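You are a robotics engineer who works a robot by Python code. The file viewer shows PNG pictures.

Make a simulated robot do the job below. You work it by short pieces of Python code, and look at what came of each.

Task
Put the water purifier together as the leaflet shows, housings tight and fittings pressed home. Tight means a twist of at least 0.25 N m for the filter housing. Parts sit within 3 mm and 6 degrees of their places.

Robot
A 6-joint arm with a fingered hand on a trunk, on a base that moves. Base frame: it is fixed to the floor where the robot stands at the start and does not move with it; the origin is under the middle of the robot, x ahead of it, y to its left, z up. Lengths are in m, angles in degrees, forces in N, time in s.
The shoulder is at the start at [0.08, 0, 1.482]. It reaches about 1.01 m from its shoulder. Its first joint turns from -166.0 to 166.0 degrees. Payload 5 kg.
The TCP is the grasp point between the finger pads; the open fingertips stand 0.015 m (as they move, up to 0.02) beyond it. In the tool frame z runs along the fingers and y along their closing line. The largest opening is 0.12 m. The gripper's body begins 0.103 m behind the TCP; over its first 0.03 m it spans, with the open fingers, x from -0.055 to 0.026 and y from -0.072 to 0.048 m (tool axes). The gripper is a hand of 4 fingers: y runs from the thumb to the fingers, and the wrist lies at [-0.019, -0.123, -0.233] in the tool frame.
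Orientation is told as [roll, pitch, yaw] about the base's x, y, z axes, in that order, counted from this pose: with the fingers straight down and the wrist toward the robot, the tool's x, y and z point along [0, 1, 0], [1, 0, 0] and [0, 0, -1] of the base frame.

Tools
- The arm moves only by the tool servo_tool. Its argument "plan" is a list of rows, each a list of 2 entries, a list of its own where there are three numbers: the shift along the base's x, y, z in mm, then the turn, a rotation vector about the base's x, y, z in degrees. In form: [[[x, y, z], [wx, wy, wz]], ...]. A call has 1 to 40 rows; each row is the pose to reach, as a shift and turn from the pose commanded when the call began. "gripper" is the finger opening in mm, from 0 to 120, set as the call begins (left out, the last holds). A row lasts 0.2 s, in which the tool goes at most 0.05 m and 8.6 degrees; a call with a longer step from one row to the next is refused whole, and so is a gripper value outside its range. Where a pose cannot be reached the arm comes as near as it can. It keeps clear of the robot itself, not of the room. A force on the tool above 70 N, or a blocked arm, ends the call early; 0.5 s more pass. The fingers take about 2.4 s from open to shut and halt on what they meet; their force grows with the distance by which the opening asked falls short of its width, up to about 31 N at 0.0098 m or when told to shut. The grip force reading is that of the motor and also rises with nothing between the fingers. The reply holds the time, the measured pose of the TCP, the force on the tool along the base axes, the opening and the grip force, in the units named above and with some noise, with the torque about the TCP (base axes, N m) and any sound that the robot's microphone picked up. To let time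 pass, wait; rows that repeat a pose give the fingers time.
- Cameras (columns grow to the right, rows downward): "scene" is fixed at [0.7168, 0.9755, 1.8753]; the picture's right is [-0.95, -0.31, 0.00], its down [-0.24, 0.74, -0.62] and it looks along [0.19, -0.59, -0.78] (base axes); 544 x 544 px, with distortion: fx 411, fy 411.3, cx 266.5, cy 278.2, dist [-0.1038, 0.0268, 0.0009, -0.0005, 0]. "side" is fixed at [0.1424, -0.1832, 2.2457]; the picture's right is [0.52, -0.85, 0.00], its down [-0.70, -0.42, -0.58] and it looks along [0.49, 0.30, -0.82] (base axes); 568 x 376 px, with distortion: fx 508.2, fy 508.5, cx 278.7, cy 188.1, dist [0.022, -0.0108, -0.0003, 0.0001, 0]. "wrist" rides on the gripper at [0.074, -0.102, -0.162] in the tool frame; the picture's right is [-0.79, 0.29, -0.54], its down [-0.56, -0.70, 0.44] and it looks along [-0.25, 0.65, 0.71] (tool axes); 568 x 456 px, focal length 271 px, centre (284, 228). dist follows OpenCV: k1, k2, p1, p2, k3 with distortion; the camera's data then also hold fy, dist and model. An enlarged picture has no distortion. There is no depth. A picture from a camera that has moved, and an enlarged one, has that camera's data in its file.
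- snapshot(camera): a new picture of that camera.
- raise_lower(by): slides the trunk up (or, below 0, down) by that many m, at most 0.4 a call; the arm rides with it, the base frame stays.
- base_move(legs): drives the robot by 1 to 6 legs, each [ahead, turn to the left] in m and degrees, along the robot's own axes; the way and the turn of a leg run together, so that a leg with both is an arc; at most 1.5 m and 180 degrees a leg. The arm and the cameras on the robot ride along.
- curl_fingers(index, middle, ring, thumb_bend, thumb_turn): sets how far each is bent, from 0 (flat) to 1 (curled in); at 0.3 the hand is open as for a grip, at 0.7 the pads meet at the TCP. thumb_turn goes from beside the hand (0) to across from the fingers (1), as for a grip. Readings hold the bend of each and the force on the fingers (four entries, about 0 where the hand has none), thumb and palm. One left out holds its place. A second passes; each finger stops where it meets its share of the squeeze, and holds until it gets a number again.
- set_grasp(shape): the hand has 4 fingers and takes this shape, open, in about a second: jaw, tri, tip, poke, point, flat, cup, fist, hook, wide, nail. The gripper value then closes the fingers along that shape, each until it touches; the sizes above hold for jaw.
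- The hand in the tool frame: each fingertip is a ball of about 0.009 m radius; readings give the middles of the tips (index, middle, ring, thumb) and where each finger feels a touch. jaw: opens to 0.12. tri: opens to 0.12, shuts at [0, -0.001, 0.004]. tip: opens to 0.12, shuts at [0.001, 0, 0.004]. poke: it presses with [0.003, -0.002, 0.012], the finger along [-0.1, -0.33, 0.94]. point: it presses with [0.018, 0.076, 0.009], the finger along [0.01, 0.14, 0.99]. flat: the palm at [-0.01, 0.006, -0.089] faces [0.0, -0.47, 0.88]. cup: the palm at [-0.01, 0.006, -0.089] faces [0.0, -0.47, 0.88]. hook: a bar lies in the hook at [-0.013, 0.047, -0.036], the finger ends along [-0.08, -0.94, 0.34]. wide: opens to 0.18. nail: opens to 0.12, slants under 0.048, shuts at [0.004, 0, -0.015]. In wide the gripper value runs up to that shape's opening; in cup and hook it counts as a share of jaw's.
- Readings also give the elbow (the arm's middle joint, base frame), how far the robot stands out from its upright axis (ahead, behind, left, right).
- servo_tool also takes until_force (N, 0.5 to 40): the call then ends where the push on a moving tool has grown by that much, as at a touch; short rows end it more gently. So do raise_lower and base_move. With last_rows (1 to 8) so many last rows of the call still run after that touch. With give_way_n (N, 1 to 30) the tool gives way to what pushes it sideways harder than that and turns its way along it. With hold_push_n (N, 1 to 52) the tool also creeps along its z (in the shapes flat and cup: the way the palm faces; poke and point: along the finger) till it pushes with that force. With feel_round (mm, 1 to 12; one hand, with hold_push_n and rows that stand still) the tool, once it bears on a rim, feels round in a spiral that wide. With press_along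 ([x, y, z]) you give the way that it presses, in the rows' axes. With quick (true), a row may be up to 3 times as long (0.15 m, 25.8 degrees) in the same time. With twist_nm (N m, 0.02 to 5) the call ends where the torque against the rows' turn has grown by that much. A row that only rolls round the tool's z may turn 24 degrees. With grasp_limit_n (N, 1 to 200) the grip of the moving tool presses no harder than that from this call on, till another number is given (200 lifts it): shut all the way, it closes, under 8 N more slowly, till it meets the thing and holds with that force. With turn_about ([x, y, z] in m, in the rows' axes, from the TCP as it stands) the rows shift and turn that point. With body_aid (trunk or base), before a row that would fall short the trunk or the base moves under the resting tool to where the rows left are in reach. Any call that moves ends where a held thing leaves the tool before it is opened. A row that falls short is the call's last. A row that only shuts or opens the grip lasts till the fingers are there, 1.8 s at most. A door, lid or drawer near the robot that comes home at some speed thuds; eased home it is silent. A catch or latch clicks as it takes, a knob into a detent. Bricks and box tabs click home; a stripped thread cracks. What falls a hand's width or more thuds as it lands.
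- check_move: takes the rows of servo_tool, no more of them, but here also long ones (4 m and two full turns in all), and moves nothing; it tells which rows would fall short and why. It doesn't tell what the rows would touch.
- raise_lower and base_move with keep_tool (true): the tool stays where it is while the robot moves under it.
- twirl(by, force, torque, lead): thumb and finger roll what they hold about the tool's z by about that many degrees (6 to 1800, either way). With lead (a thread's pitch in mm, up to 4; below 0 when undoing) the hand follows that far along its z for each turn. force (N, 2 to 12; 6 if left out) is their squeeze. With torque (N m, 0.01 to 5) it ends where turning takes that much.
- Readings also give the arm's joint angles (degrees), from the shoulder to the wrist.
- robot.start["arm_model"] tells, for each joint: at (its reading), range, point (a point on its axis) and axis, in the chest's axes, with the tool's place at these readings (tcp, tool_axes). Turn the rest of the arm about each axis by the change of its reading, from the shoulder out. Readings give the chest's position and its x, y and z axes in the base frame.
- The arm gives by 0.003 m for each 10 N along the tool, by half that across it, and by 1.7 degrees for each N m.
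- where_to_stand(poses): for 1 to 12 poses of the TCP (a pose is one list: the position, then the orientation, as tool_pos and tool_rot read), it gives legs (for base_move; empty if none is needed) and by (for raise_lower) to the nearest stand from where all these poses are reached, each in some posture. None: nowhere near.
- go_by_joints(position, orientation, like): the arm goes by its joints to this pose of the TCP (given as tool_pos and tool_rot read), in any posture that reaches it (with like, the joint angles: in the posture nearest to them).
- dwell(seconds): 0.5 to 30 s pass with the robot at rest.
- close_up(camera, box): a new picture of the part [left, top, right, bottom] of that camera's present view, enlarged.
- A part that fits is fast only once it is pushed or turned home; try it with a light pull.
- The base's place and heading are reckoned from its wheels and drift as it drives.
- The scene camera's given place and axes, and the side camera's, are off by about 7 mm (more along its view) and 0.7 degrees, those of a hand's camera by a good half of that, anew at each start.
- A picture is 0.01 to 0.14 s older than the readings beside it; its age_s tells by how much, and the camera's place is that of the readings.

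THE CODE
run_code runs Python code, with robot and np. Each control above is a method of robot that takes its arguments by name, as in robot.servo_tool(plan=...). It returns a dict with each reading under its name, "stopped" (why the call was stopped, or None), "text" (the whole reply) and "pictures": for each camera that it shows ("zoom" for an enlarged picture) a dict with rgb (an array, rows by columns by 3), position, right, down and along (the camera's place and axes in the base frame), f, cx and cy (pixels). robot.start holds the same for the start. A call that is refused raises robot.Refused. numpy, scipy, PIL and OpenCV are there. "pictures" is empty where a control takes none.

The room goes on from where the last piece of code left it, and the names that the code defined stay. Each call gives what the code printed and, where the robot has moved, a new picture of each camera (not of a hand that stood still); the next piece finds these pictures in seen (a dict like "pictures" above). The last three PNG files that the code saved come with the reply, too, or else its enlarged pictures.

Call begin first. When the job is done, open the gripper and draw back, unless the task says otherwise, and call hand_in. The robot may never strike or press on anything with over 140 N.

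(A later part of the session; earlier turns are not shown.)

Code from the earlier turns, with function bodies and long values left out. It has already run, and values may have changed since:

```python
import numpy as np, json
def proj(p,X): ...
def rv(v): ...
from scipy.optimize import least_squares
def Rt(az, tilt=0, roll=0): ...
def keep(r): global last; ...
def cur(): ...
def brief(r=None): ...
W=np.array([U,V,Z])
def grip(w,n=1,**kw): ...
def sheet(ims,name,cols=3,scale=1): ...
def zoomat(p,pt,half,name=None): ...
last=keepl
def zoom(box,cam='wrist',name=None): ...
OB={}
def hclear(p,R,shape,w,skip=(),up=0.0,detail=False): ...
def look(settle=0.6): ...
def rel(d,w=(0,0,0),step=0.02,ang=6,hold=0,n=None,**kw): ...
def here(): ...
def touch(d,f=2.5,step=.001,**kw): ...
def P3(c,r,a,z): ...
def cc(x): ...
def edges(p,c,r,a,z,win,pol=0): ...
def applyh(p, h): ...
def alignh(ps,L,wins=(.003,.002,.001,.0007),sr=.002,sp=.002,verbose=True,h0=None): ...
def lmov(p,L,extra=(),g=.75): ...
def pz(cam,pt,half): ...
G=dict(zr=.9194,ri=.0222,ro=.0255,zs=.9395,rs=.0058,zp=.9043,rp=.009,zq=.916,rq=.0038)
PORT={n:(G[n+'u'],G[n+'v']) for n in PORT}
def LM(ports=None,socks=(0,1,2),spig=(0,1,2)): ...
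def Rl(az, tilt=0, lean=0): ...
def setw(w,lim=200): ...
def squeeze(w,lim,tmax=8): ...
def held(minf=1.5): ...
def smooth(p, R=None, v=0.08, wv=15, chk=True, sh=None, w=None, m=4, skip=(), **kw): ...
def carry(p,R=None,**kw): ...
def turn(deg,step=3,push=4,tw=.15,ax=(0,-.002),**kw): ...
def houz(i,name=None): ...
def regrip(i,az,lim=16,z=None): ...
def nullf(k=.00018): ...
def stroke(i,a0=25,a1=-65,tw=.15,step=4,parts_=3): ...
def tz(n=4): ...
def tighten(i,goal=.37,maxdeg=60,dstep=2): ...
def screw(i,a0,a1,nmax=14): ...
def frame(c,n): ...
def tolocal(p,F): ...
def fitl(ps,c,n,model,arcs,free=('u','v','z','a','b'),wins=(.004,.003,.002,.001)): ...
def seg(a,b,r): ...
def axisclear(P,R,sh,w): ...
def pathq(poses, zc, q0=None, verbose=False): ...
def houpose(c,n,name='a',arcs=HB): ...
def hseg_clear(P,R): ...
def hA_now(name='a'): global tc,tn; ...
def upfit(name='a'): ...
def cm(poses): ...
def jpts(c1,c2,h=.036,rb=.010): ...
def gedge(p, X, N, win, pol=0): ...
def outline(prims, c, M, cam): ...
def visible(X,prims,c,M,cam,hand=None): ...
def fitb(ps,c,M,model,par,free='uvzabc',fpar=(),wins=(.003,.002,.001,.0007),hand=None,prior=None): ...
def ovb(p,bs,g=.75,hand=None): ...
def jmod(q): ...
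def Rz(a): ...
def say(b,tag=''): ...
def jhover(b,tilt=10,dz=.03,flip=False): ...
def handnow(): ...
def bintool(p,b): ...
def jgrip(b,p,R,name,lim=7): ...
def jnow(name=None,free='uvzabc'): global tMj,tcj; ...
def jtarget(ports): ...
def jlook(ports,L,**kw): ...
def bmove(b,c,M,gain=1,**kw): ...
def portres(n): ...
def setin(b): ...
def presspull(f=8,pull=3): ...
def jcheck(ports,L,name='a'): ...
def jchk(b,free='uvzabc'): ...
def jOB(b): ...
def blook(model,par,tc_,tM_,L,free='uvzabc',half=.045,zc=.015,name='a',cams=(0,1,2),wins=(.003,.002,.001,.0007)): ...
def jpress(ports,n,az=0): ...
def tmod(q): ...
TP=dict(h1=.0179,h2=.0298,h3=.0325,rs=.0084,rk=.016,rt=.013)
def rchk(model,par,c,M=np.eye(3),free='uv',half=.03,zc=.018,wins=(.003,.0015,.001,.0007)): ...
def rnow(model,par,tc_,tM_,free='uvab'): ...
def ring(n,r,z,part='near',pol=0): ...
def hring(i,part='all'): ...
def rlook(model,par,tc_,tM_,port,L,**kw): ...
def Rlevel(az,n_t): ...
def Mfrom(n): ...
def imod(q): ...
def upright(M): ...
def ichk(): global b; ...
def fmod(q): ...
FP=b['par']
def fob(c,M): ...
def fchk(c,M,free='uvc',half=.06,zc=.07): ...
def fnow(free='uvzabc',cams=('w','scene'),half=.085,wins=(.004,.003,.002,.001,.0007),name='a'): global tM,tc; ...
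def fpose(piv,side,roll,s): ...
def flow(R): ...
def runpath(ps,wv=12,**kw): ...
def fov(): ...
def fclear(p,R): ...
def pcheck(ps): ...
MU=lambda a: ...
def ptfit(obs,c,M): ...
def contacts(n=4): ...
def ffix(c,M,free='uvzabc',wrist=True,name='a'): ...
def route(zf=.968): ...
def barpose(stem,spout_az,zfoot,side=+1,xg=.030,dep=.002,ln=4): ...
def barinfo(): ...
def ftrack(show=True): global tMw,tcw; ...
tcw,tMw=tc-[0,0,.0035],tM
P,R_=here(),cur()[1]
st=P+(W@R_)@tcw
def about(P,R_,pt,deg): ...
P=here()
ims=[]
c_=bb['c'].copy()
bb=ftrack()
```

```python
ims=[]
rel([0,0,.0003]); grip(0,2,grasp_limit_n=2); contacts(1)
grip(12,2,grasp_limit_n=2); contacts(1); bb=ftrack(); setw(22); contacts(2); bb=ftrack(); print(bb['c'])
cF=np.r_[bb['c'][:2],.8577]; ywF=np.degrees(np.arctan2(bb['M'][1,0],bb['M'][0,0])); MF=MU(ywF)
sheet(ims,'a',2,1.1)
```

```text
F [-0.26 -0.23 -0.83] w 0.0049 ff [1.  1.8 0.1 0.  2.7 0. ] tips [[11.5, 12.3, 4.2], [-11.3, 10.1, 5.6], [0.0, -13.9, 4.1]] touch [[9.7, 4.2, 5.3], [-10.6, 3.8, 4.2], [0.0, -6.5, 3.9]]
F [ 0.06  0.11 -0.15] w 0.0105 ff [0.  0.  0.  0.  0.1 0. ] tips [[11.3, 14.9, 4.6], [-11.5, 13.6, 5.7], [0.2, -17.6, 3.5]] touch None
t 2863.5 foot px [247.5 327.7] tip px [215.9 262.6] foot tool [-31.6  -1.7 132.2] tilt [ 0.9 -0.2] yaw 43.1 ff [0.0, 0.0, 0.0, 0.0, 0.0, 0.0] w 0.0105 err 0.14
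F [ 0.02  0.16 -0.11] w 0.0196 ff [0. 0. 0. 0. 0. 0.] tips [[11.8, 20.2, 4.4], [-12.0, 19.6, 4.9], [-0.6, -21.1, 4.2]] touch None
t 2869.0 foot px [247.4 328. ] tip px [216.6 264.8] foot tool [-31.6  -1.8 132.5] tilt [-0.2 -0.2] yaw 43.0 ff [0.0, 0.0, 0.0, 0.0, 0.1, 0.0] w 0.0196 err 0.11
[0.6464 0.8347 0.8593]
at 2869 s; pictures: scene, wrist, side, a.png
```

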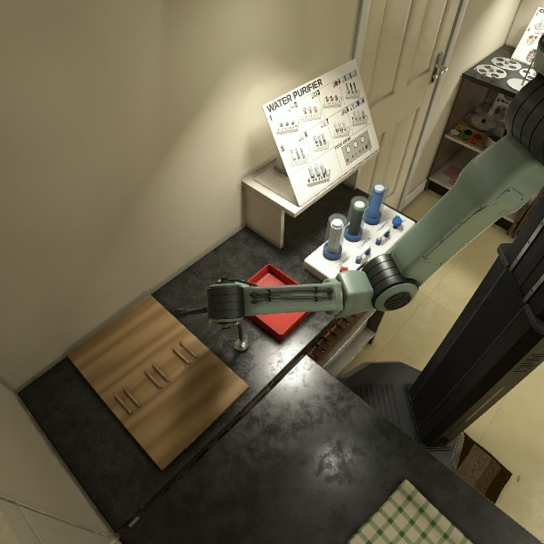

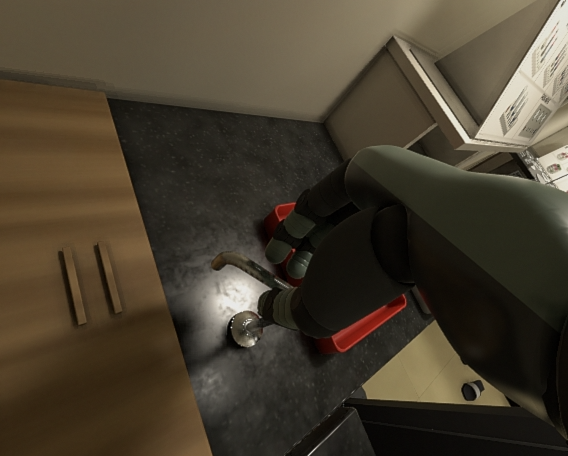

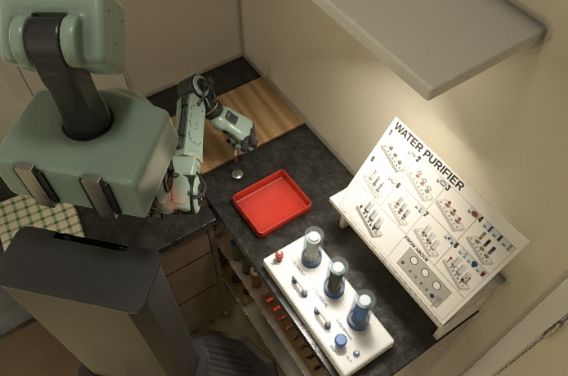

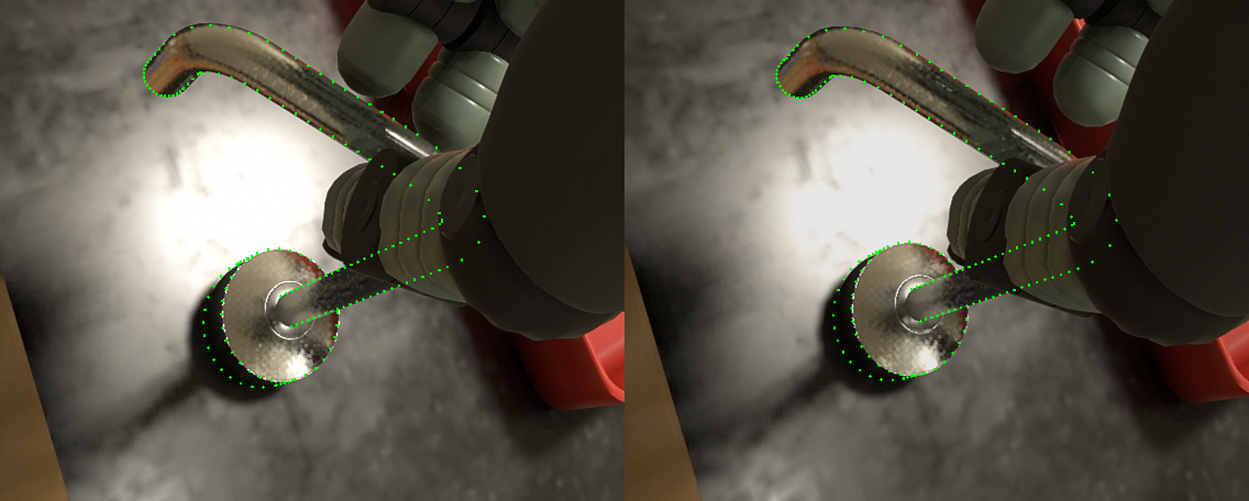

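```python
OB['fau']=fob(cF,MF)
rel([0,0,.05],step=.005,until_force=2)
smooth([.66,.80,1.08],Rt(20),v=.06,wv=25,sh='tri',w=22,m=10)
def route(zf=.972):
    K=[((.63,.72),75,zf-.03),((.595,.60),55,zf),((.595,.50),40,zf),((.595,.40),20,zf),((.595,.30),0,zf),((.595,.22),-35,zf),((.60,.16),-70,zf),(PORT['pout'],-90,zf)]
    return [barpose(s,h-90,z,+1,ln=6) for s,h,z in K]
Rr=route(); print(cm(Rr))
def runfree(ps,wv=20):
    global held
    h=held; held=lambda *a:None
    try: runpath(ps,wv=wv)
    finally: held=h
smooth(*Rr[0],v=.08,wv=25,sh='tri',w=22,m=10); runfree(Rr[1:5]); brief(); runfree(Rr[5:]); 
smooth(*barpose(PORT['pout'],180,.921,+1,ln=6),v=.04,sh='tri',w=22,m=10); brief(); print(last['joint angles'])
p=look(); m=np.r_[PORT['pout'],.92]
sheet([zoomat(p,m,.07)['rgb'],pz('scene',m+[0,0,.04],.09)['rgb'],pz('side',m+[0,0,.04],.09)['rgb']],'a',3,.95)
```

```text
every row is in reach
t 2886.3 uvz [0.5956 0.2711 1.1074] rot [-5.6, -0.1, -25.6] F [-1.2, -0.5, -0.3] T [-0.01, 0.02, 0.02] w 0.0196 g 0.0 ff [0.0, 0.1, 0.1, 0.0, 0.1, 0.0] stop None
t 2893.7 uvz [0.5742 0.1324 1.0565] rot [-5.8, 0.2, -115.8] F [-1.1, -0.4, 0.7] T [0.02, -0.03, 0.01] w 0.0196 g 0.1 ff [0.1, 0.0, 0.0, 0.0, 0.0, 0.0] stop None
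[80.4, 2.1, 0.0, 118.7, -33.1, -99.6, 41.0]
Traceback (most recent call last):
  File "code264", line 16, in <module>
    sheet([zoomat(p,m,.07)['rgb'],pz('scene',m+[0,0,.04],.09)['rgb'],pz('side',m+[0,0,.04],.09)['rgb']],'a',3,.95)
                                                                     ~~^^^^^^^^^^^^^^^^^^^^^^^^
  File "code43", line 34, in pz
    def pz(cam,pt,half): return applyh(fz(cam,pt,half),HS[cam])
                                       ~~^^^^^^^^^^^^^
  File "code31", line 19, in fz
    return zoom([q[0]-w,q[1]-h,q[0]+w,q[1]+h],cam,name)
  File "code31", line 12, in zoom
    p=robot.close_up(camera=cam,box=[int(round(b)) for b in box])['pictures']['zoom']
      ~~~~~~~~~~~~~~^^^^^^^^^^^^^^^^^^^^^^^^^^^^^^^^^^^^^^^^^^^^^
Refused: 383 is not a number from 0 to 376
at 2894 s; pictures: scene, wrist, side, 4070_zoom.png, 4071_zoom.png
```

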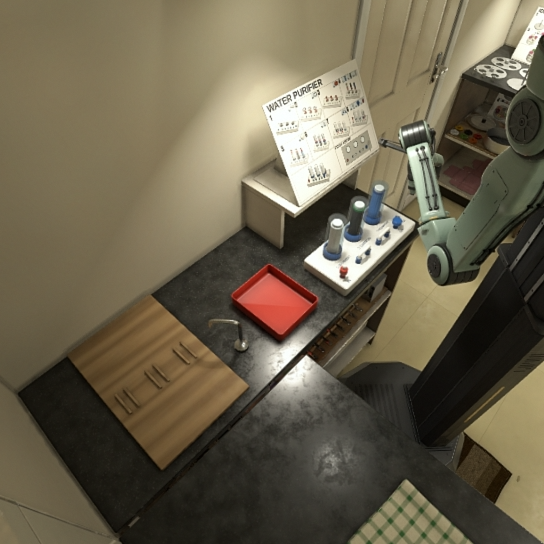

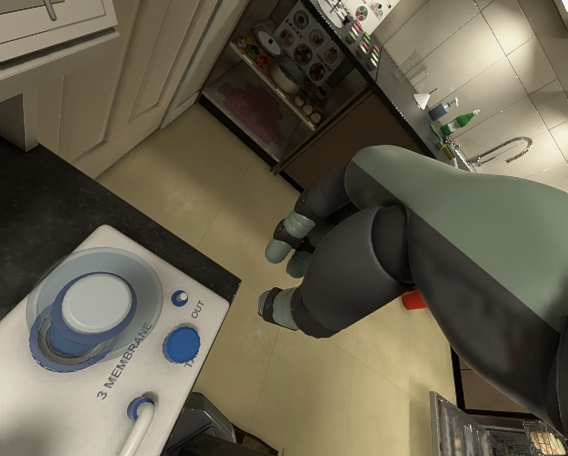

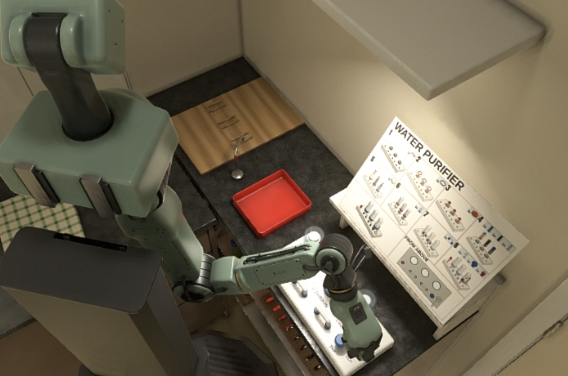

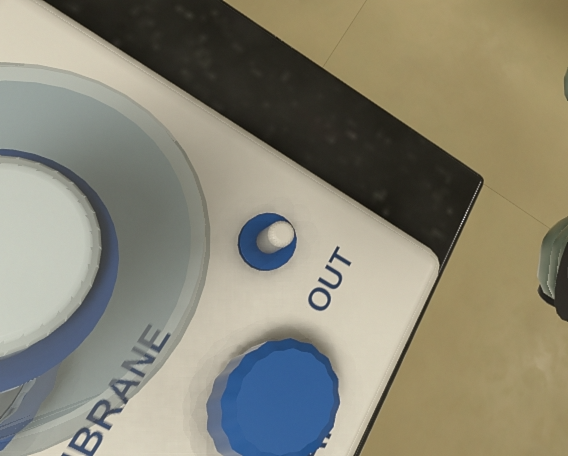

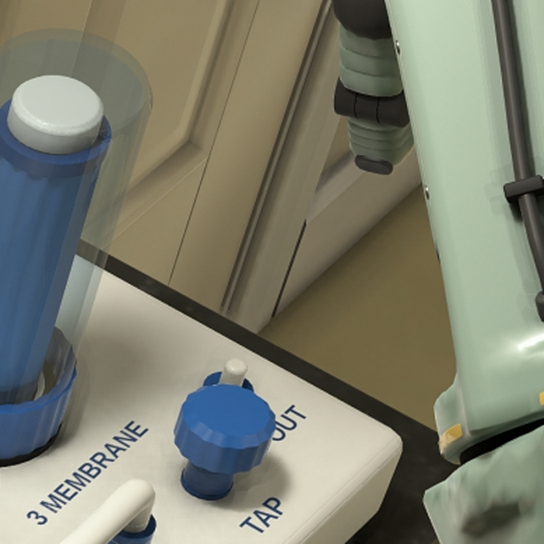

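```python
WBOX=(90,260,300,429)
p=look(); zr=zoom(list(WBOX))
Lr=LM(['pout'],(),())+[ring('j4',G['rp'],.9035,'near',0)]
h=alignh([zr],Lr,sp=.003); zq=applyh(zr,h); Href=h.copy()
a=np.arange(96)*2*np.pi/96; x=dict(u=PORT['ptap'][0],v=PORT['ptap'][1],z=.9375,r=.0145,h=0)
for rr in (.013,.0145,.016):
    x['r']=rr; xx=dict(x)
    for win in (.002,.001,.0007):
        e,nrm,ok,sc=edges(zq,cc(xx),xx['r'],a,0,win,0)
        def f(y): 
            x2=dict(xx,u=y[0],v=y[1],r=y[2]); return ((proj(zq,P3(cc(x2),y[2],a[ok],0))-e[ok])*nrm[ok]).sum(1)*sc*1000
        s=least_squares(f,[xx['u'],xx['v'],xx['r']],loss='cauchy',f_scale=.25,x_scale=.001); xx.update(u=s.x[0],v=s.x[1],r=s.x[2])
    print(rr,((s.x[:2]-PORT['ptap'])*1000).round(2),s.x[2].round(4),np.median(np.abs(s.fun)).round(2),ok.sum())
print(TP)
sS=pz('scene',np.r_[PORT['pout'],.925],.045)
sheet([lmov(zq,Lr+[(xx,('r','h','all',0))]),lmov(sS,Lr+[(xx,('r','h','all',0))])],'a',2,1.3)
```

```text
align mm [ 1.04 -1.43 -1.73] deg [ 0.02 -0.02 -0.18] err 0.1 53
0.013 [-0.06 -0.05] 0.013 0.15 92
0.0145 [0.82 0.67] 0.0158 0.19 93
0.016 [0.82 0.67] 0.0158 0.19 93
{'h1': 0.0179, 'h2': 0.0298, 'h3': 0.0325, 'rs': 0.0084, 'rk': 0.016, 'rt': 0.013}
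at 2895 s; pictures: scene, wrist, side, a.png
```

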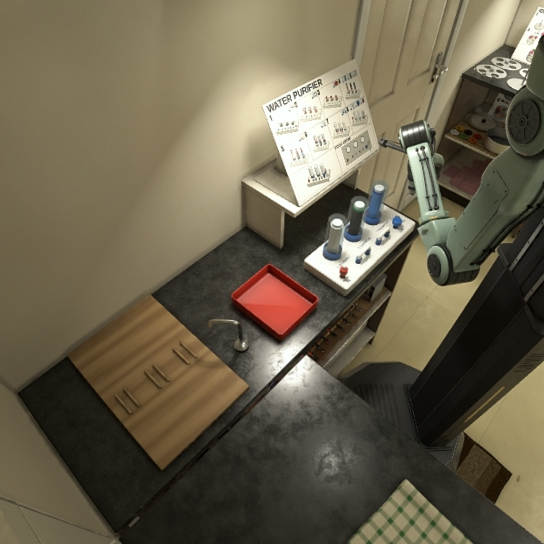

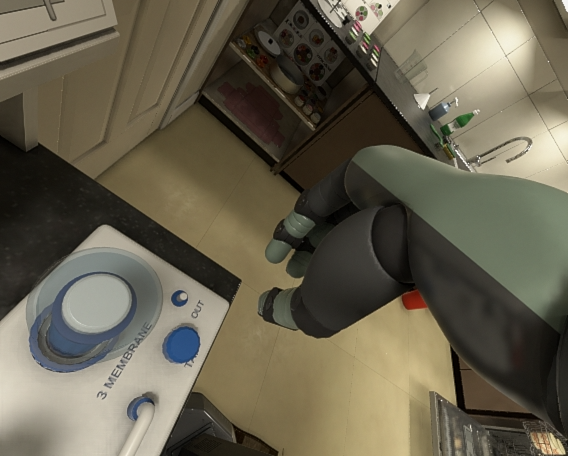

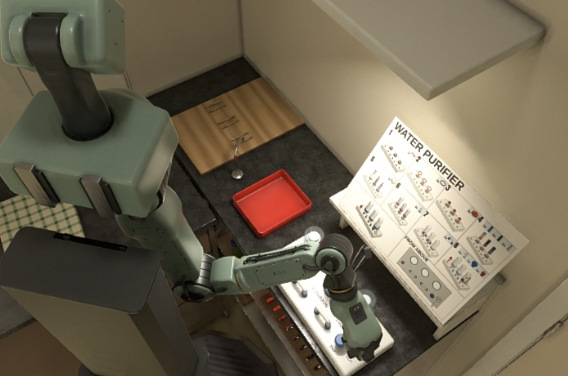

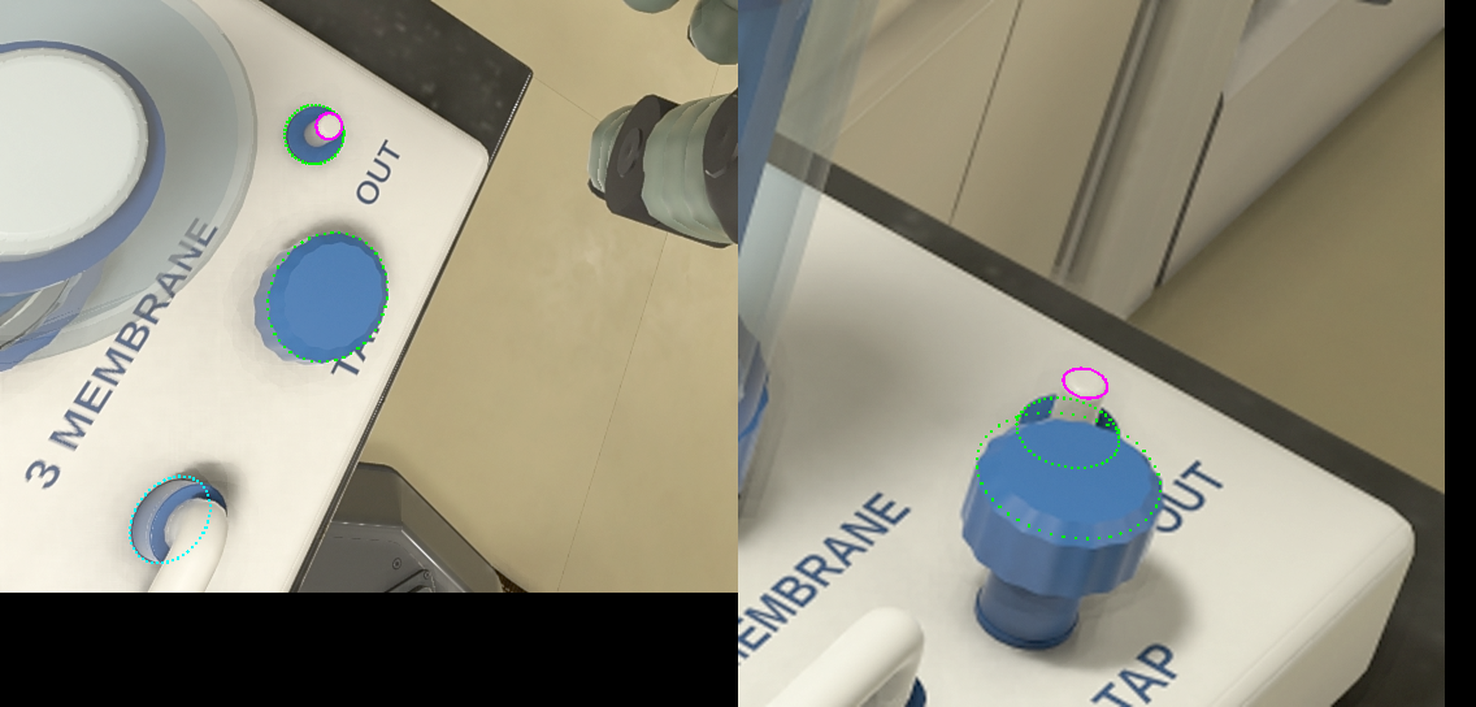

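```python
LT=[(dict(u=PORT['ptap'][0]+.00082,v=PORT['ptap'][1]+.00067,z=.9375,r=.0158,h=0),('r','h','all',0)),(dict(u=PORT['ptap'][0]-.00006,v=PORT['ptap'][1]-.00005,z=.9375,r=.013,h=0),('r','h','all',0))]
smooth(*Rr[-1],v=.05,sh='tri',w=22,m=10); runfree(Rr[-2:3:-1]); runfree(Rr[3::-1]); brief()
Pg,Rg=barpose(cF[:2],ywF,.8577,+1,xg=.030,dep=.0025,ln=3); print(Pg,hclear(Pg,Rg,'tri',22,up=.04,detail=True))
smooth(Pg+[0,-.01,.06],Rl(110,0,3),v=.06,wv=20,sh='tri',w=22,m=10)
smooth(Pg+[0,0,.045],Rg,v=.05,wv=20,sh='tri',w=22,m=5)
smooth(Pg+[0,0,.012],Rg,v=.03,sh='tri',w=22,m=3,until_force=2); brief(); print(last['joint angles'])
Rw=W@cur()[1]; tcw=Rw.T@(cF+[0,0,.002]-here()); tMw=Rw.T@MF; ims=[]
bb=ftrack(); print(bb['c']); tc,tM=tcw,tMw; barinfo()
ims.append(pz('scene',cF+[.02,.02,.1],.06)['rgb']); sheet(ims,'a',2,1.2)
```

```text
t 2910.6 uvz [0.6591 0.7115 1.0768] rot [-5.7, 0.1, 49.3] F [-0.4, -1.0, -0.2] T [0.04, 0.01, 0.0] w 0.0196 g 0.0 ff [0.0, 0.0, 0.1, 0.1, 0.0, 0.0] stop None
[0.6683 0.8551 0.9917] [('fau', 4.8), ('board', 110.8), ('tray', 118.8)]
t 2917.7 uvz [0.6681 0.8557 1.0035] rot [-3.0, 0.2, 107.3] F [0.4, -0.2, 0.8] T [-0.01, -0.01, -0.02] w 0.0196 g 0.1 ff [0.0, 0.1, 0.1, 0.0, 0.0, 0.0] stop None
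[12.5, 27.9, 0.0, 72.5, 37.6, -102.1, -93.7]
t 2918.3 foot px [188.3 297.9] tip px [294. 327.] foot tool [ 40.   -3.1 139.1] tilt [ 0.3 -0.1] yaw 36.2 ff [0.0, 0.0, 0.0, 0.1, 0.0, 0.1] w 0.0196 err 0.13
[0.6472 0.8313 0.8608]
  bar 0.019 [14.  -6.1 10.5]
  bar 0.03 [ 3.1 -7.4 10.2]
  bar 0.041 [-7.8 -8.6 10.8]
at 2918 s; pictures: scene, wrist, side, a.png
```

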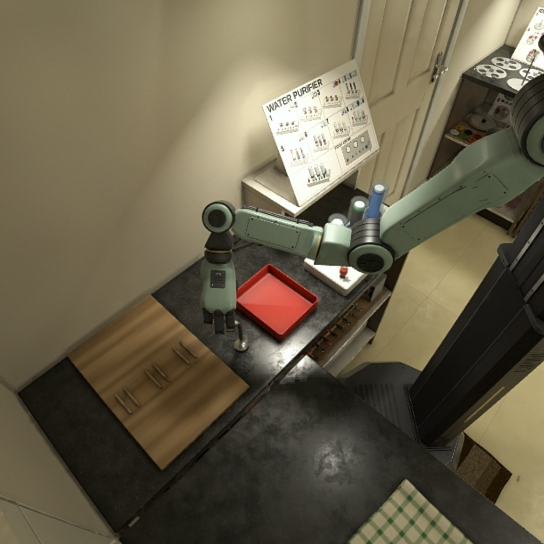

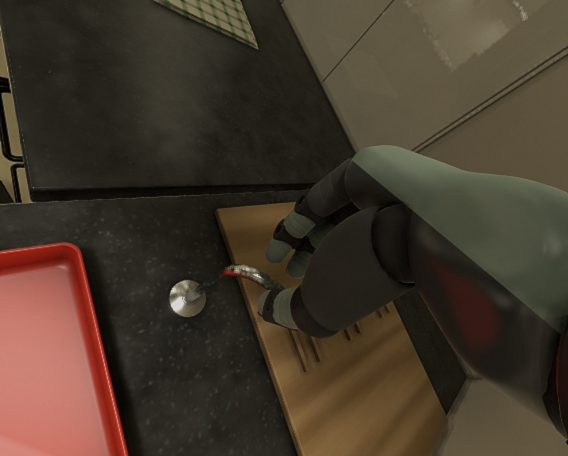

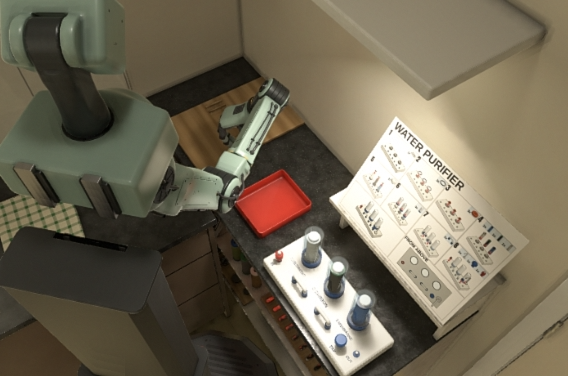

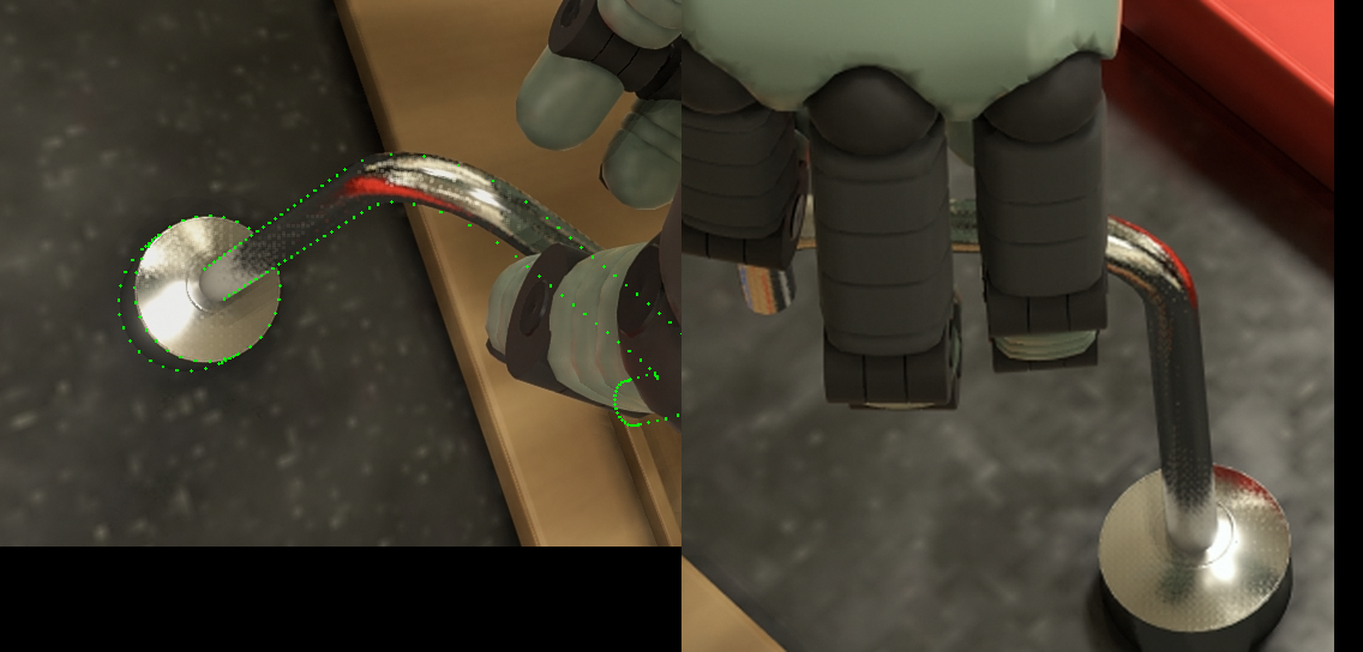

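```python
hd=handnow(); zs=pz('scene',cF+[.02,.02,.07],.085)
bs=fitb([zs],cF,MF,fmod,FP,'uvc',hand=hd); say(bs)
def fstand(free='uv'):
    global tc,tM,tcw,tMw
    p=look(); hd=handnow(); z=zoomat(p,cW+[.01,.01,.07],.065); b=fitb([z],cW,MF,fmod,FP,free,hand=hd,wins=(.004,.003,.002,.001,.0007)); say(b)
    tc,tM=bintool(p,b); tcw,tMw=tc,tM; barinfo(); ims.append(ovb(z,[b],1,hand=None)); return b
cW=np.r_[bb['c'][:2],.8597]; ims=[]
b=fstand('uv'); b=fstand('uvz')
ims.append(ovb(zs,[bs],1,hand=None)); sheet(ims,'a',3,.9)
```

```text
c [0.6443 0.833  0.8577] yaw 42.5 up tilt [0. 0.] err 0.24 131
 c [0.6472 0.8316 0.8597] yaw 43.0 up tilt [0. 0.] err 0.2 105
  bar 0.019 [14.  -2.9 11.6]
  bar 0.03 [ 3.  -2.9 11.2]
  bar 0.041 [-8.  -2.9 11.8]
 c [0.6469 0.8333 0.8546] yaw 43.0 up tilt [0. 0.] err 0.22 104
  bar 0.019 [13.4 -1.5 16.8]
  bar 0.03 [ 2.4 -1.5 16.5]
  bar 0.041 [-8.6 -1.5 17.1]
at 2920 s; pictures: scene, wrist, side, a.png
```

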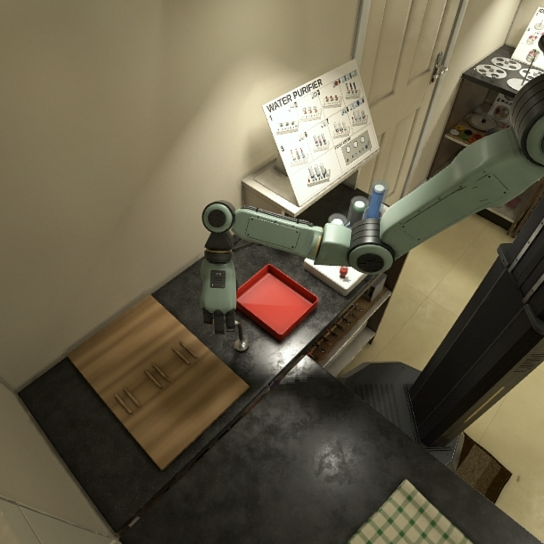

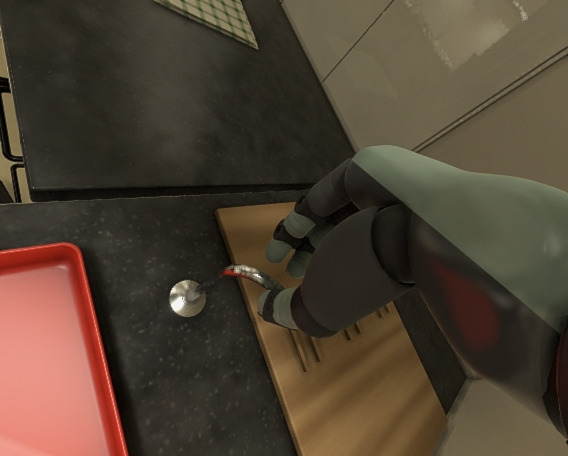

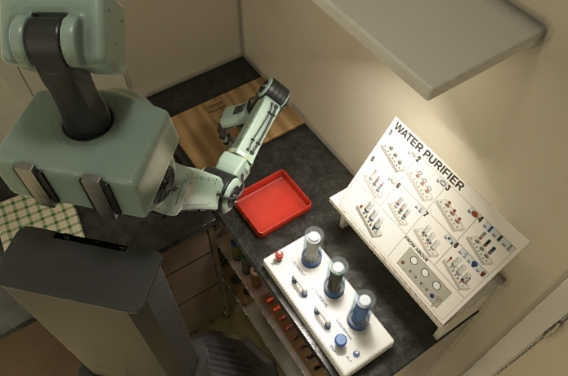

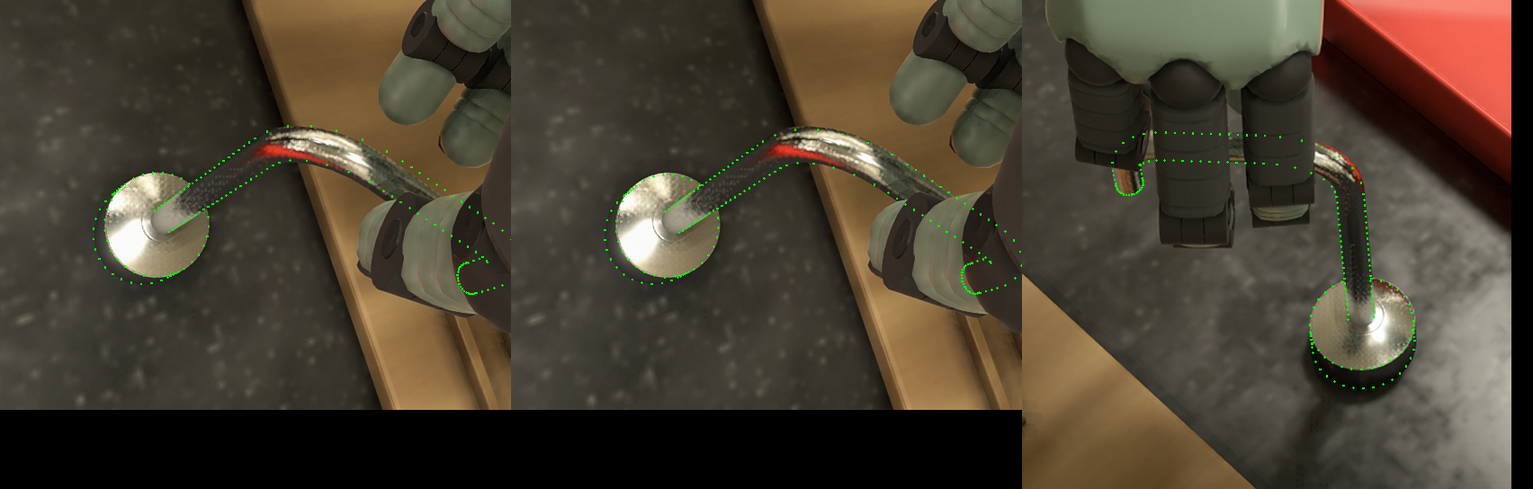

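```python
Rw=W@cur()[1]; d=Rw@[.003,-.001,0]; d[2]=0
rel(d); rel([0,0,.9905-here()[2]],step=.002,until_force=2); setw(12,3); brief()
squeeze(0,3); contacts(6)
ims=[]; b=fstand('uvz'); ims.append(pz('scene',cF+[.02,.02,.07],.085)['rgb']); sheet(ims,'a',2,1.1)
```

```text
t 2925.8 uvz [0.6676 0.8522 0.9909] rot [-3.0, 0.2, 107.3] F [-0.2, 0.0, 0.2] T [0.01, -0.01, 0.0] w 0.0136 g 3.1 ff [0.1, 0.2, 0.0, 0.0, 0.3, 0.0] stop None
t 2926.6 uvz [0.6676 0.8522 0.9909] rot [-3.0, 0.2, 107.3] F [0.5, 0.4, -0.5] T [-0.02, 0.01, 0.0] w 0.0136 g 2.7 ff [0.0, 0.2, 0.0, 0.0, 0.3, 0.0] stop None
[[11.0, 15.3, 4.7], [-0.4, -13.3, 3.2]]
F [-0.04 -0.11  0.16] w 0.0136 ff [0.1 0.2 0.  0.  0.3 0.1] tips [[11.0, 15.3, 4.7], [-11.9, 13.6, 4.9], [-0.4, -13.3, 3.2]] touch None
 c [0.647  0.833  0.8624] yaw 43.0 up tilt [0. 0.] err 0.16 104
  bar 0.019 [11.  -1.7 -0.9]
  bar 0.03 [-0.  -1.6 -1.2]
  bar 0.041 [-11.   -1.6  -0.6]
at 2930 s; pictures: scene, wrist, side, a.png
```

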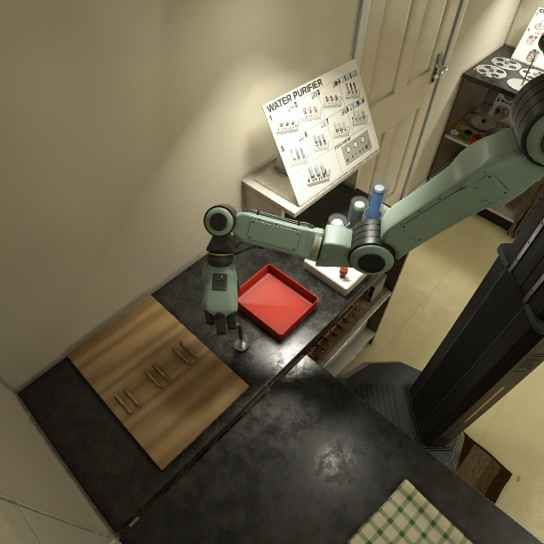

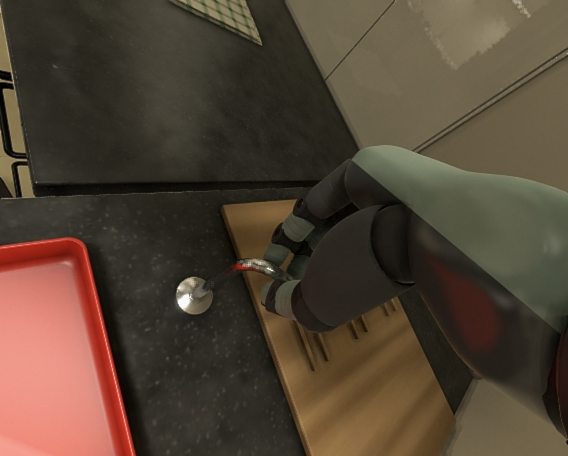

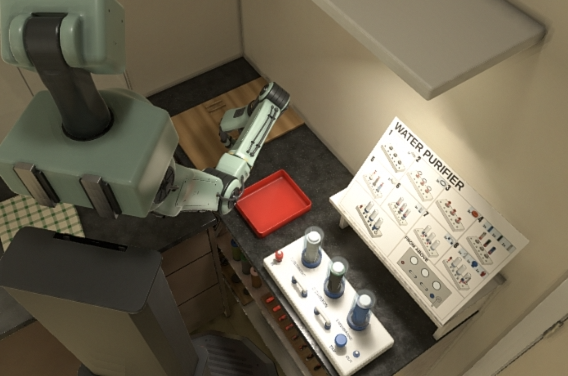

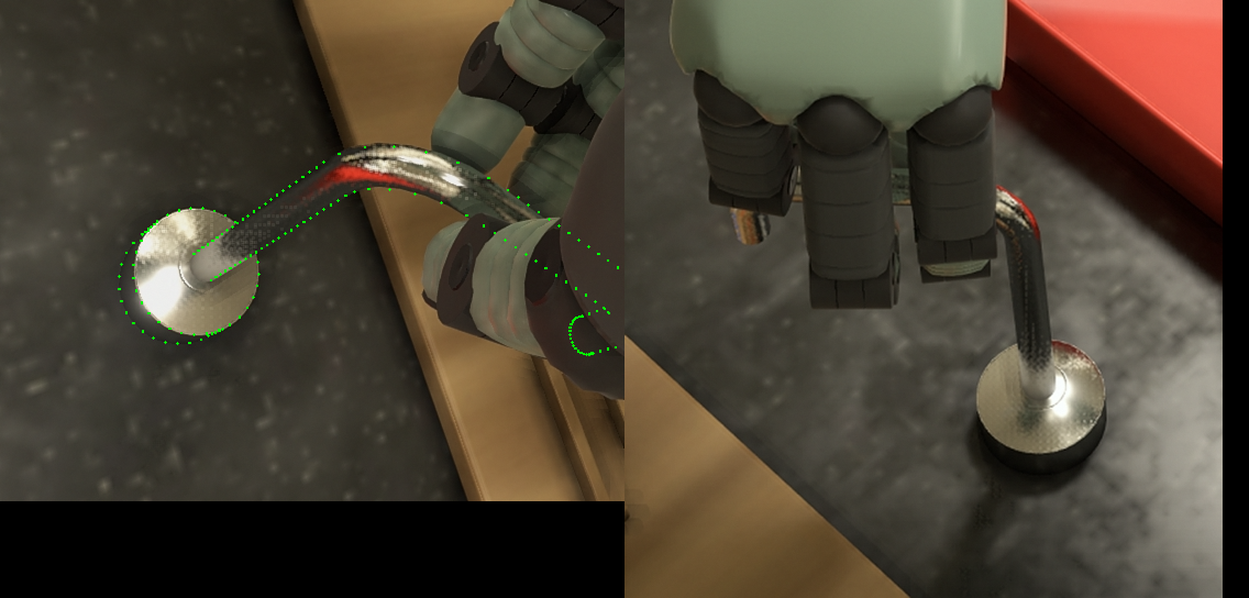

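```python
squeeze(0,4.5); contacts(5)
ims=[]; b=fstand('uvz'); ims.append(pz('scene',cF+[.02,.02,.07],.085)['rgb']); sheet(ims,'a',2,1.1)
```

```text
t 2931.9 uvz [0.6676 0.8522 0.9908] rot [-3.0, 0.2, 107.3] F [-0.5, 0.1, 0.1] T [0.0, 0.03, -0.03] w 0.0118 g 4.6 ff [0.9, 0.9, 0.0, 0.0, 2.0, 0.0] stop None
[[10.6, 13.5, 5.0], [0.0, -12.5, 2.5]]
F [0.15 0.05 0.06] w 0.0102 ff [1.2 1.5 0.  0.  2.7 0.1] tips [[11.1, 12.8, 3.1], [-12.1, 12.3, 4.0], [-0.3, -12.5, 2.7]] touch [[11.2, 5.9, 3.1], [-10.9, 5.2, 2.8], [-0.1, -4.2, 1.9]]
 c [0.6467 0.8331 0.8618] yaw 43.0 up tilt [0. 0.] err 0.14 104
  bar 0.019 [11.1 -1.4 -0.2]
  bar 0.03 [ 0.1 -1.4 -0.6]
  bar 0.041 [-10.9  -1.3   0. ]
at 2935 s; pictures: scene, wrist, side, a.png
```

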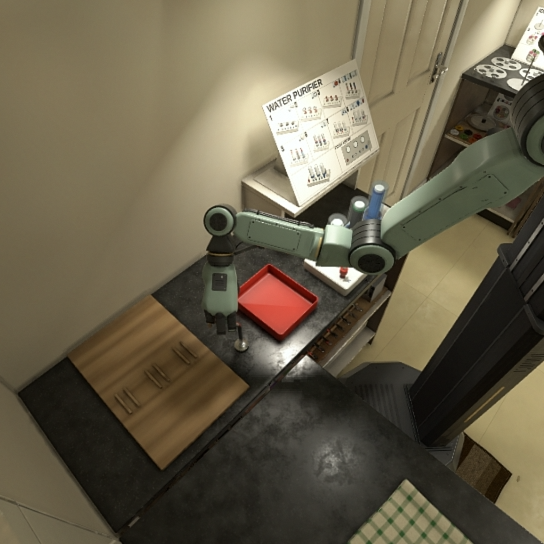

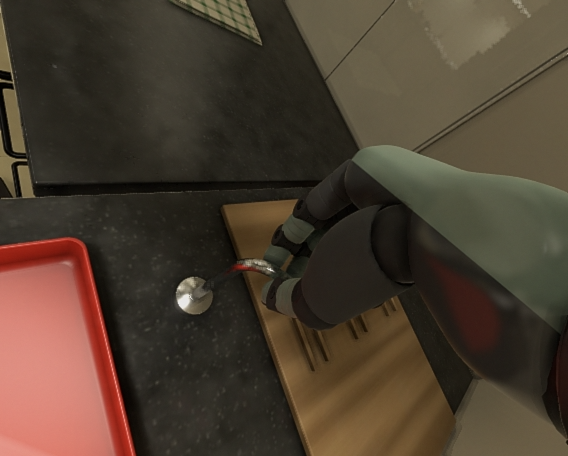

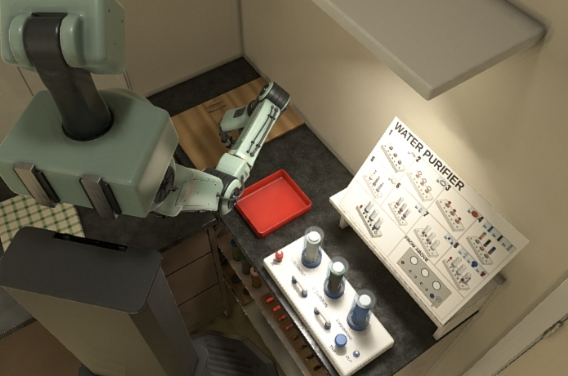

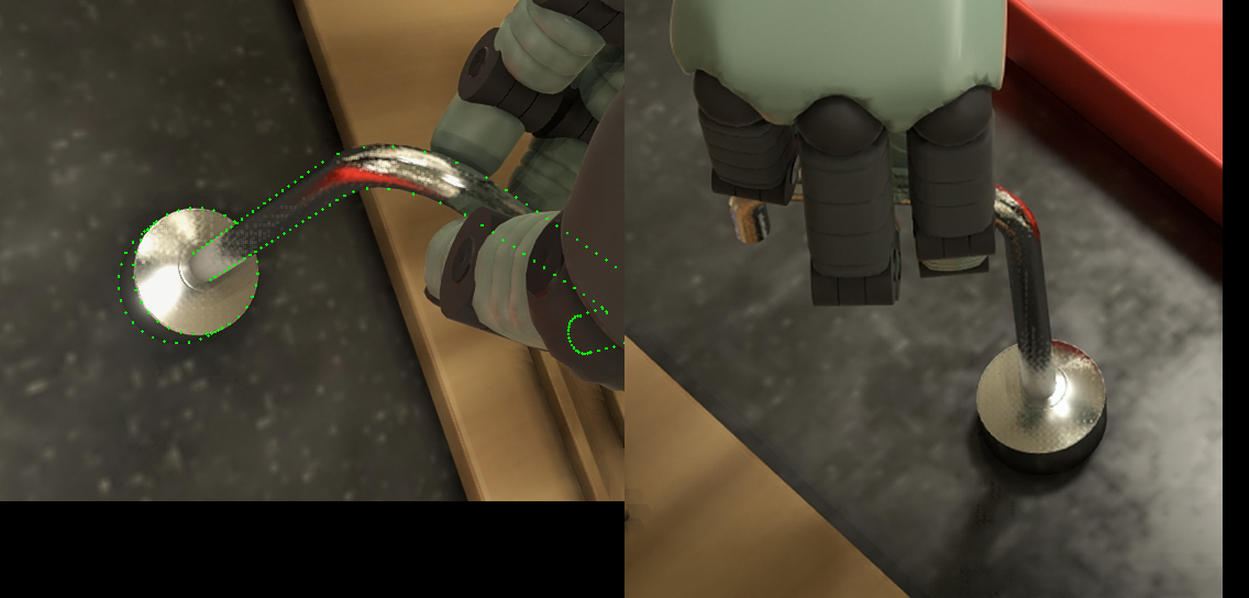

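```python
squeeze(0,7); contacts(2); OB.pop('fau',None)
ims=[]
rel([0,0,.005],step=.001); contacts(3); held()
GP=np.array([0,-.0008,.0018])
def gfit(ps,P,Rw,hd,dz=0):
    # pose with the bar kept at the fingertips: rotation about the grip point and a slide along the bar
    M=Rw@tMw; g=np.array([XG,0,FP['H']-.0007]); pg=P+Rw@GP
    sub=lambda q:[(tuple(np.array(a)-g),tuple(np.array(b_)-g),r,e) for a,b_,r,e in fmod(q)]
    b=fitb(ps,pg,M,sub,FP,'uvab',hand=hd,wins=(.004,.003,.002,.001,.0007)); b['c']=b['c']-b['M']@g; b['model']=fmod; b['P']=P; b['Rw']=Rw; return b
XG=.030
def ftrack2(show=True):
    global tcw,tMw
    p=look(); hd=handnow(); Rw=W@p['R']; c0=p['P']+Rw@tcw; z=zoomat(p,c0+Rw@tMw@[.01,0,.06],.06)
    b=gfit([z],p['P'],Rw,hd); tcw,tMw=setin(b)
    print('t',last['clock'],'foot tool',(tcw*1000).round(1),'tilt',np.degrees(b['M'][:2,2]).round(1),'ff',last['finger forces'],'touch z',[None if t is None else round(t[2]*1000,1) for t in last.get('touch',[])],'err',round(b['err'],2))
    if show: ims.append(ovb(z,[b],1,hand=None))
    return b
bb=ftrack2(); carry(here()+[0,-.01,.003],v=.02); contacts(2); bb=ftrack2(); sheet(ims,'a',2,1.1)
```

```text
t 2936.0 uvz [0.6677 0.8522 0.9908] rot [-3.0, 0.2, 107.3] F [0.3, -0.5, 0.8] T [0.03, -0.01, -0.01] w 0.0103 g 7.3 ff [2.1, 2.5, 0.1, 0.0, 4.7, 0.1] stop None
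[[11.1, 12.8, 3.1], [0.5, -12.5, 2.8]]
F [ 0.22  0.1  -0.04] w 0.0103 ff [2.1 2.6 0.1 0.  4.8 0.1] tips [[11.1, 12.8, 3.1], [-11.1, 11.6, 3.5], [0.5, -12.5, 2.8]] touch [[11.8, 6.0, 2.8], [-11.1, 5.1, 2.9], [-0.5, -3.8, 1.8]]
F [-0.17 -0.04 -0.89] w 0.0102 ff [2.2 2.5 0.  0.1 4.6 0. ] tips [[11.1, 12.8, 3.1], [-11.1, 11.6, 3.5], [0.5, -12.5, 2.8]] touch [[12.0, 6.1, 2.3], [-11.0, 4.8, 3.4], [0.0, -3.7, 1.6]]
t 2940.3 foot tool [ 35.9  -0.7 130.5] tilt [-0.7 -0.2] ff [2.3, 2.5, 0.0, 0.0, 4.7, 0.0] touch z [2.6, 3.5, None, 2.5] err 0.22
width changed 0.0102 0.0074
F [ 0.06  0.41 -0.99] w 0.0074 ff [2.6 3.4 0.  0.  5.8 0. ] tips [[12.6, 12.6, 5.6], [-11.8, 11.9, 3.8], [0.9, -12.3, 2.8]] touch [[13.2, 6.4, 3.4], [-11.1, 4.9, 3.3], [0.3, -5.2, 2.8]]
t 2943.3 foot tool [ 32.4   2.  131.1] tilt [-0.4 -1.8] ff [2.8, 3.2, 0.0, 0.1, 5.8, 0.0] touch z [4.0, 4.6, None, 2.9] err 0.13
at 2943 s; pictures: scene, wrist, side, a.png
```

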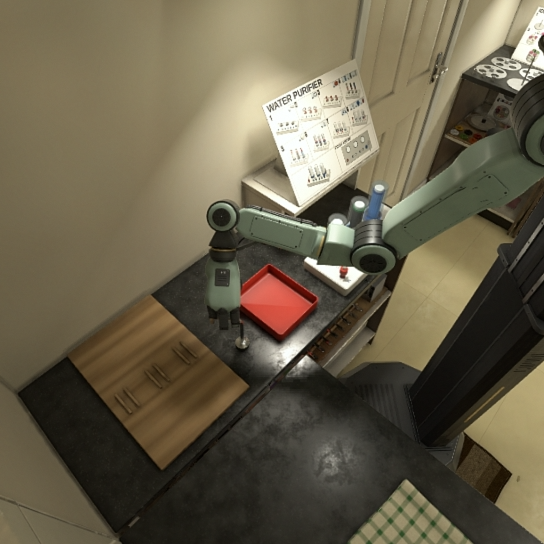

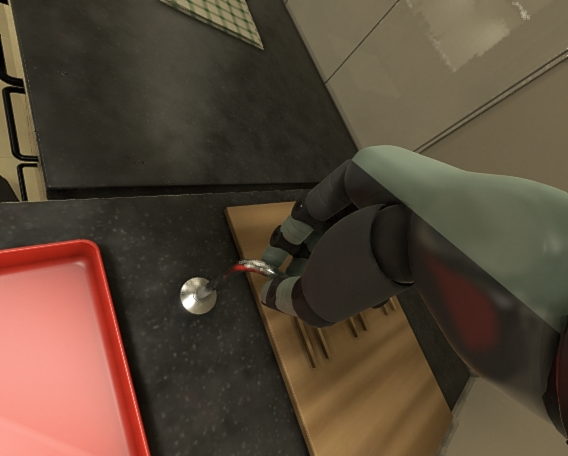

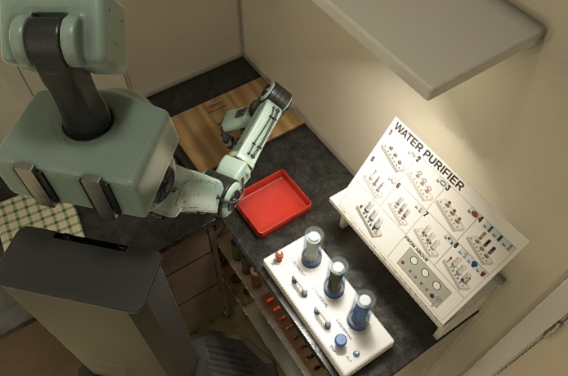

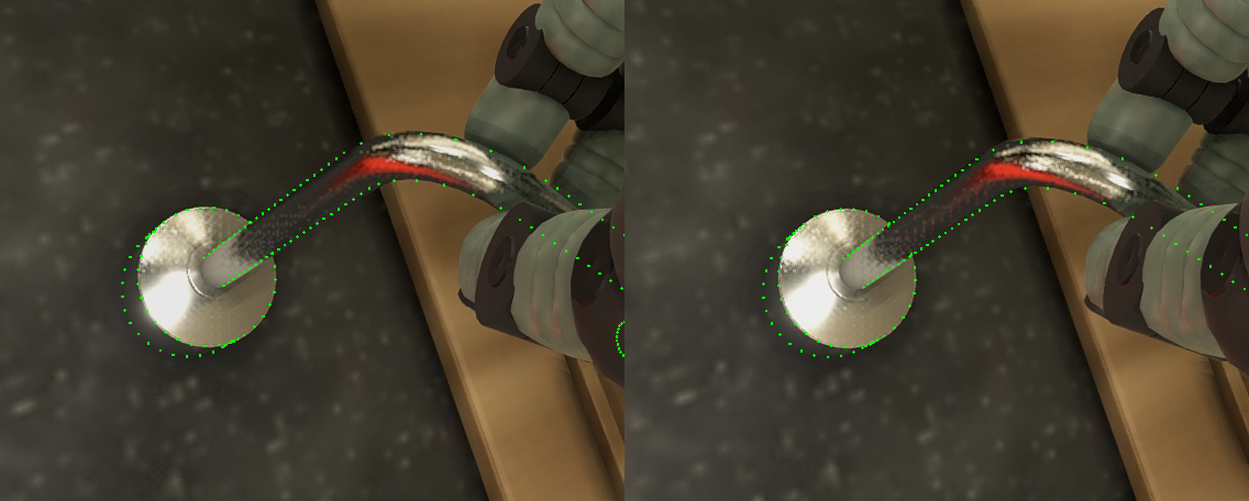

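```python
def route(zf=.972):
    K=[((.63,.72),75,zf-.03),((.595,.60),55,zf),((.595,.50),40,zf),((.595,.40),20,zf),((.595,.30),0,zf),((.595,.22),-35,zf),((.60,.16),-70,zf),(PORT['pout'],-90,zf)]
    return [barpose(s,h-90,z,+1,ln=4) for s,h,z in K]
Rr=route(); ims=[]
def okay(b):
    ff=last['finger forces']; tl=np.degrees(np.linalg.norm(b['M'][:2,2]))
    if tl>5.5 or ff[4]<4.8 or min(ff[0],ff[1])<1.8: raise RuntimeError('hold changed')
try:
    runpath([barpose((.647,.815),30,.90,+1,ln=4),barpose((.64,.77),10,.935,+1,ln=4),Rr[0],Rr[1]],wv=16); bb=ftrack2(); okay(bb)
    runpath(Rr[2:5],wv=16); bb=ftrack2(); okay(bb)
    runpath(Rr[5:]+[barpose(PORT['pout'],180,.955,+1,ln=4)],wv=18); bb=ftrack2(); okay(bb)
finally:
    sheet(ims,'a',3,.9); brief(); print(last.get('touch'))
```

```text
t 2951.1 foot tool [ 33.9  -2.1 130.9] tilt [-1.3  1.7] ff [3.4, 2.9, 0.0, 0.0, 6.2, 0.0] touch z [3.4, 3.6, None, 3.0] err 0.11
t 2958.8 foot tool [ 31.3   1.8 131.6] tilt [-0.9  3.8] ff [2.6, 3.3, 0.1, 0.0, 5.9, 0.0] touch z [4.1, 3.2, None, 3.3] err 0.22
t 2965.5 foot tool [ 30.7   1.3 131.3] tilt [ 2.5 -0.4] ff [2.7, 3.7, 0.1, 0.0, 6.5, 0.0] touch z [4.9, 3.0, None, 3.4] err 0.18
t 2965.5 uvz [0.5735 0.131  1.0892] rot [-4.1, -0.1, -115.6] F [0.5, 0.2, -0.6] T [0.04, 0.03, -0.04] w 0.0075 g 6.4 ff [2.7, 3.7, 0.1, 0.0, 6.5, 0.0] stop None
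[[0.0118, 0.0065, 0.0049], [-0.0116, 0.005, 0.003], None, [-0.0002, -0.0046, 0.0034]]
at 2966 s; pictures: scene, wrist, side, a.png
```

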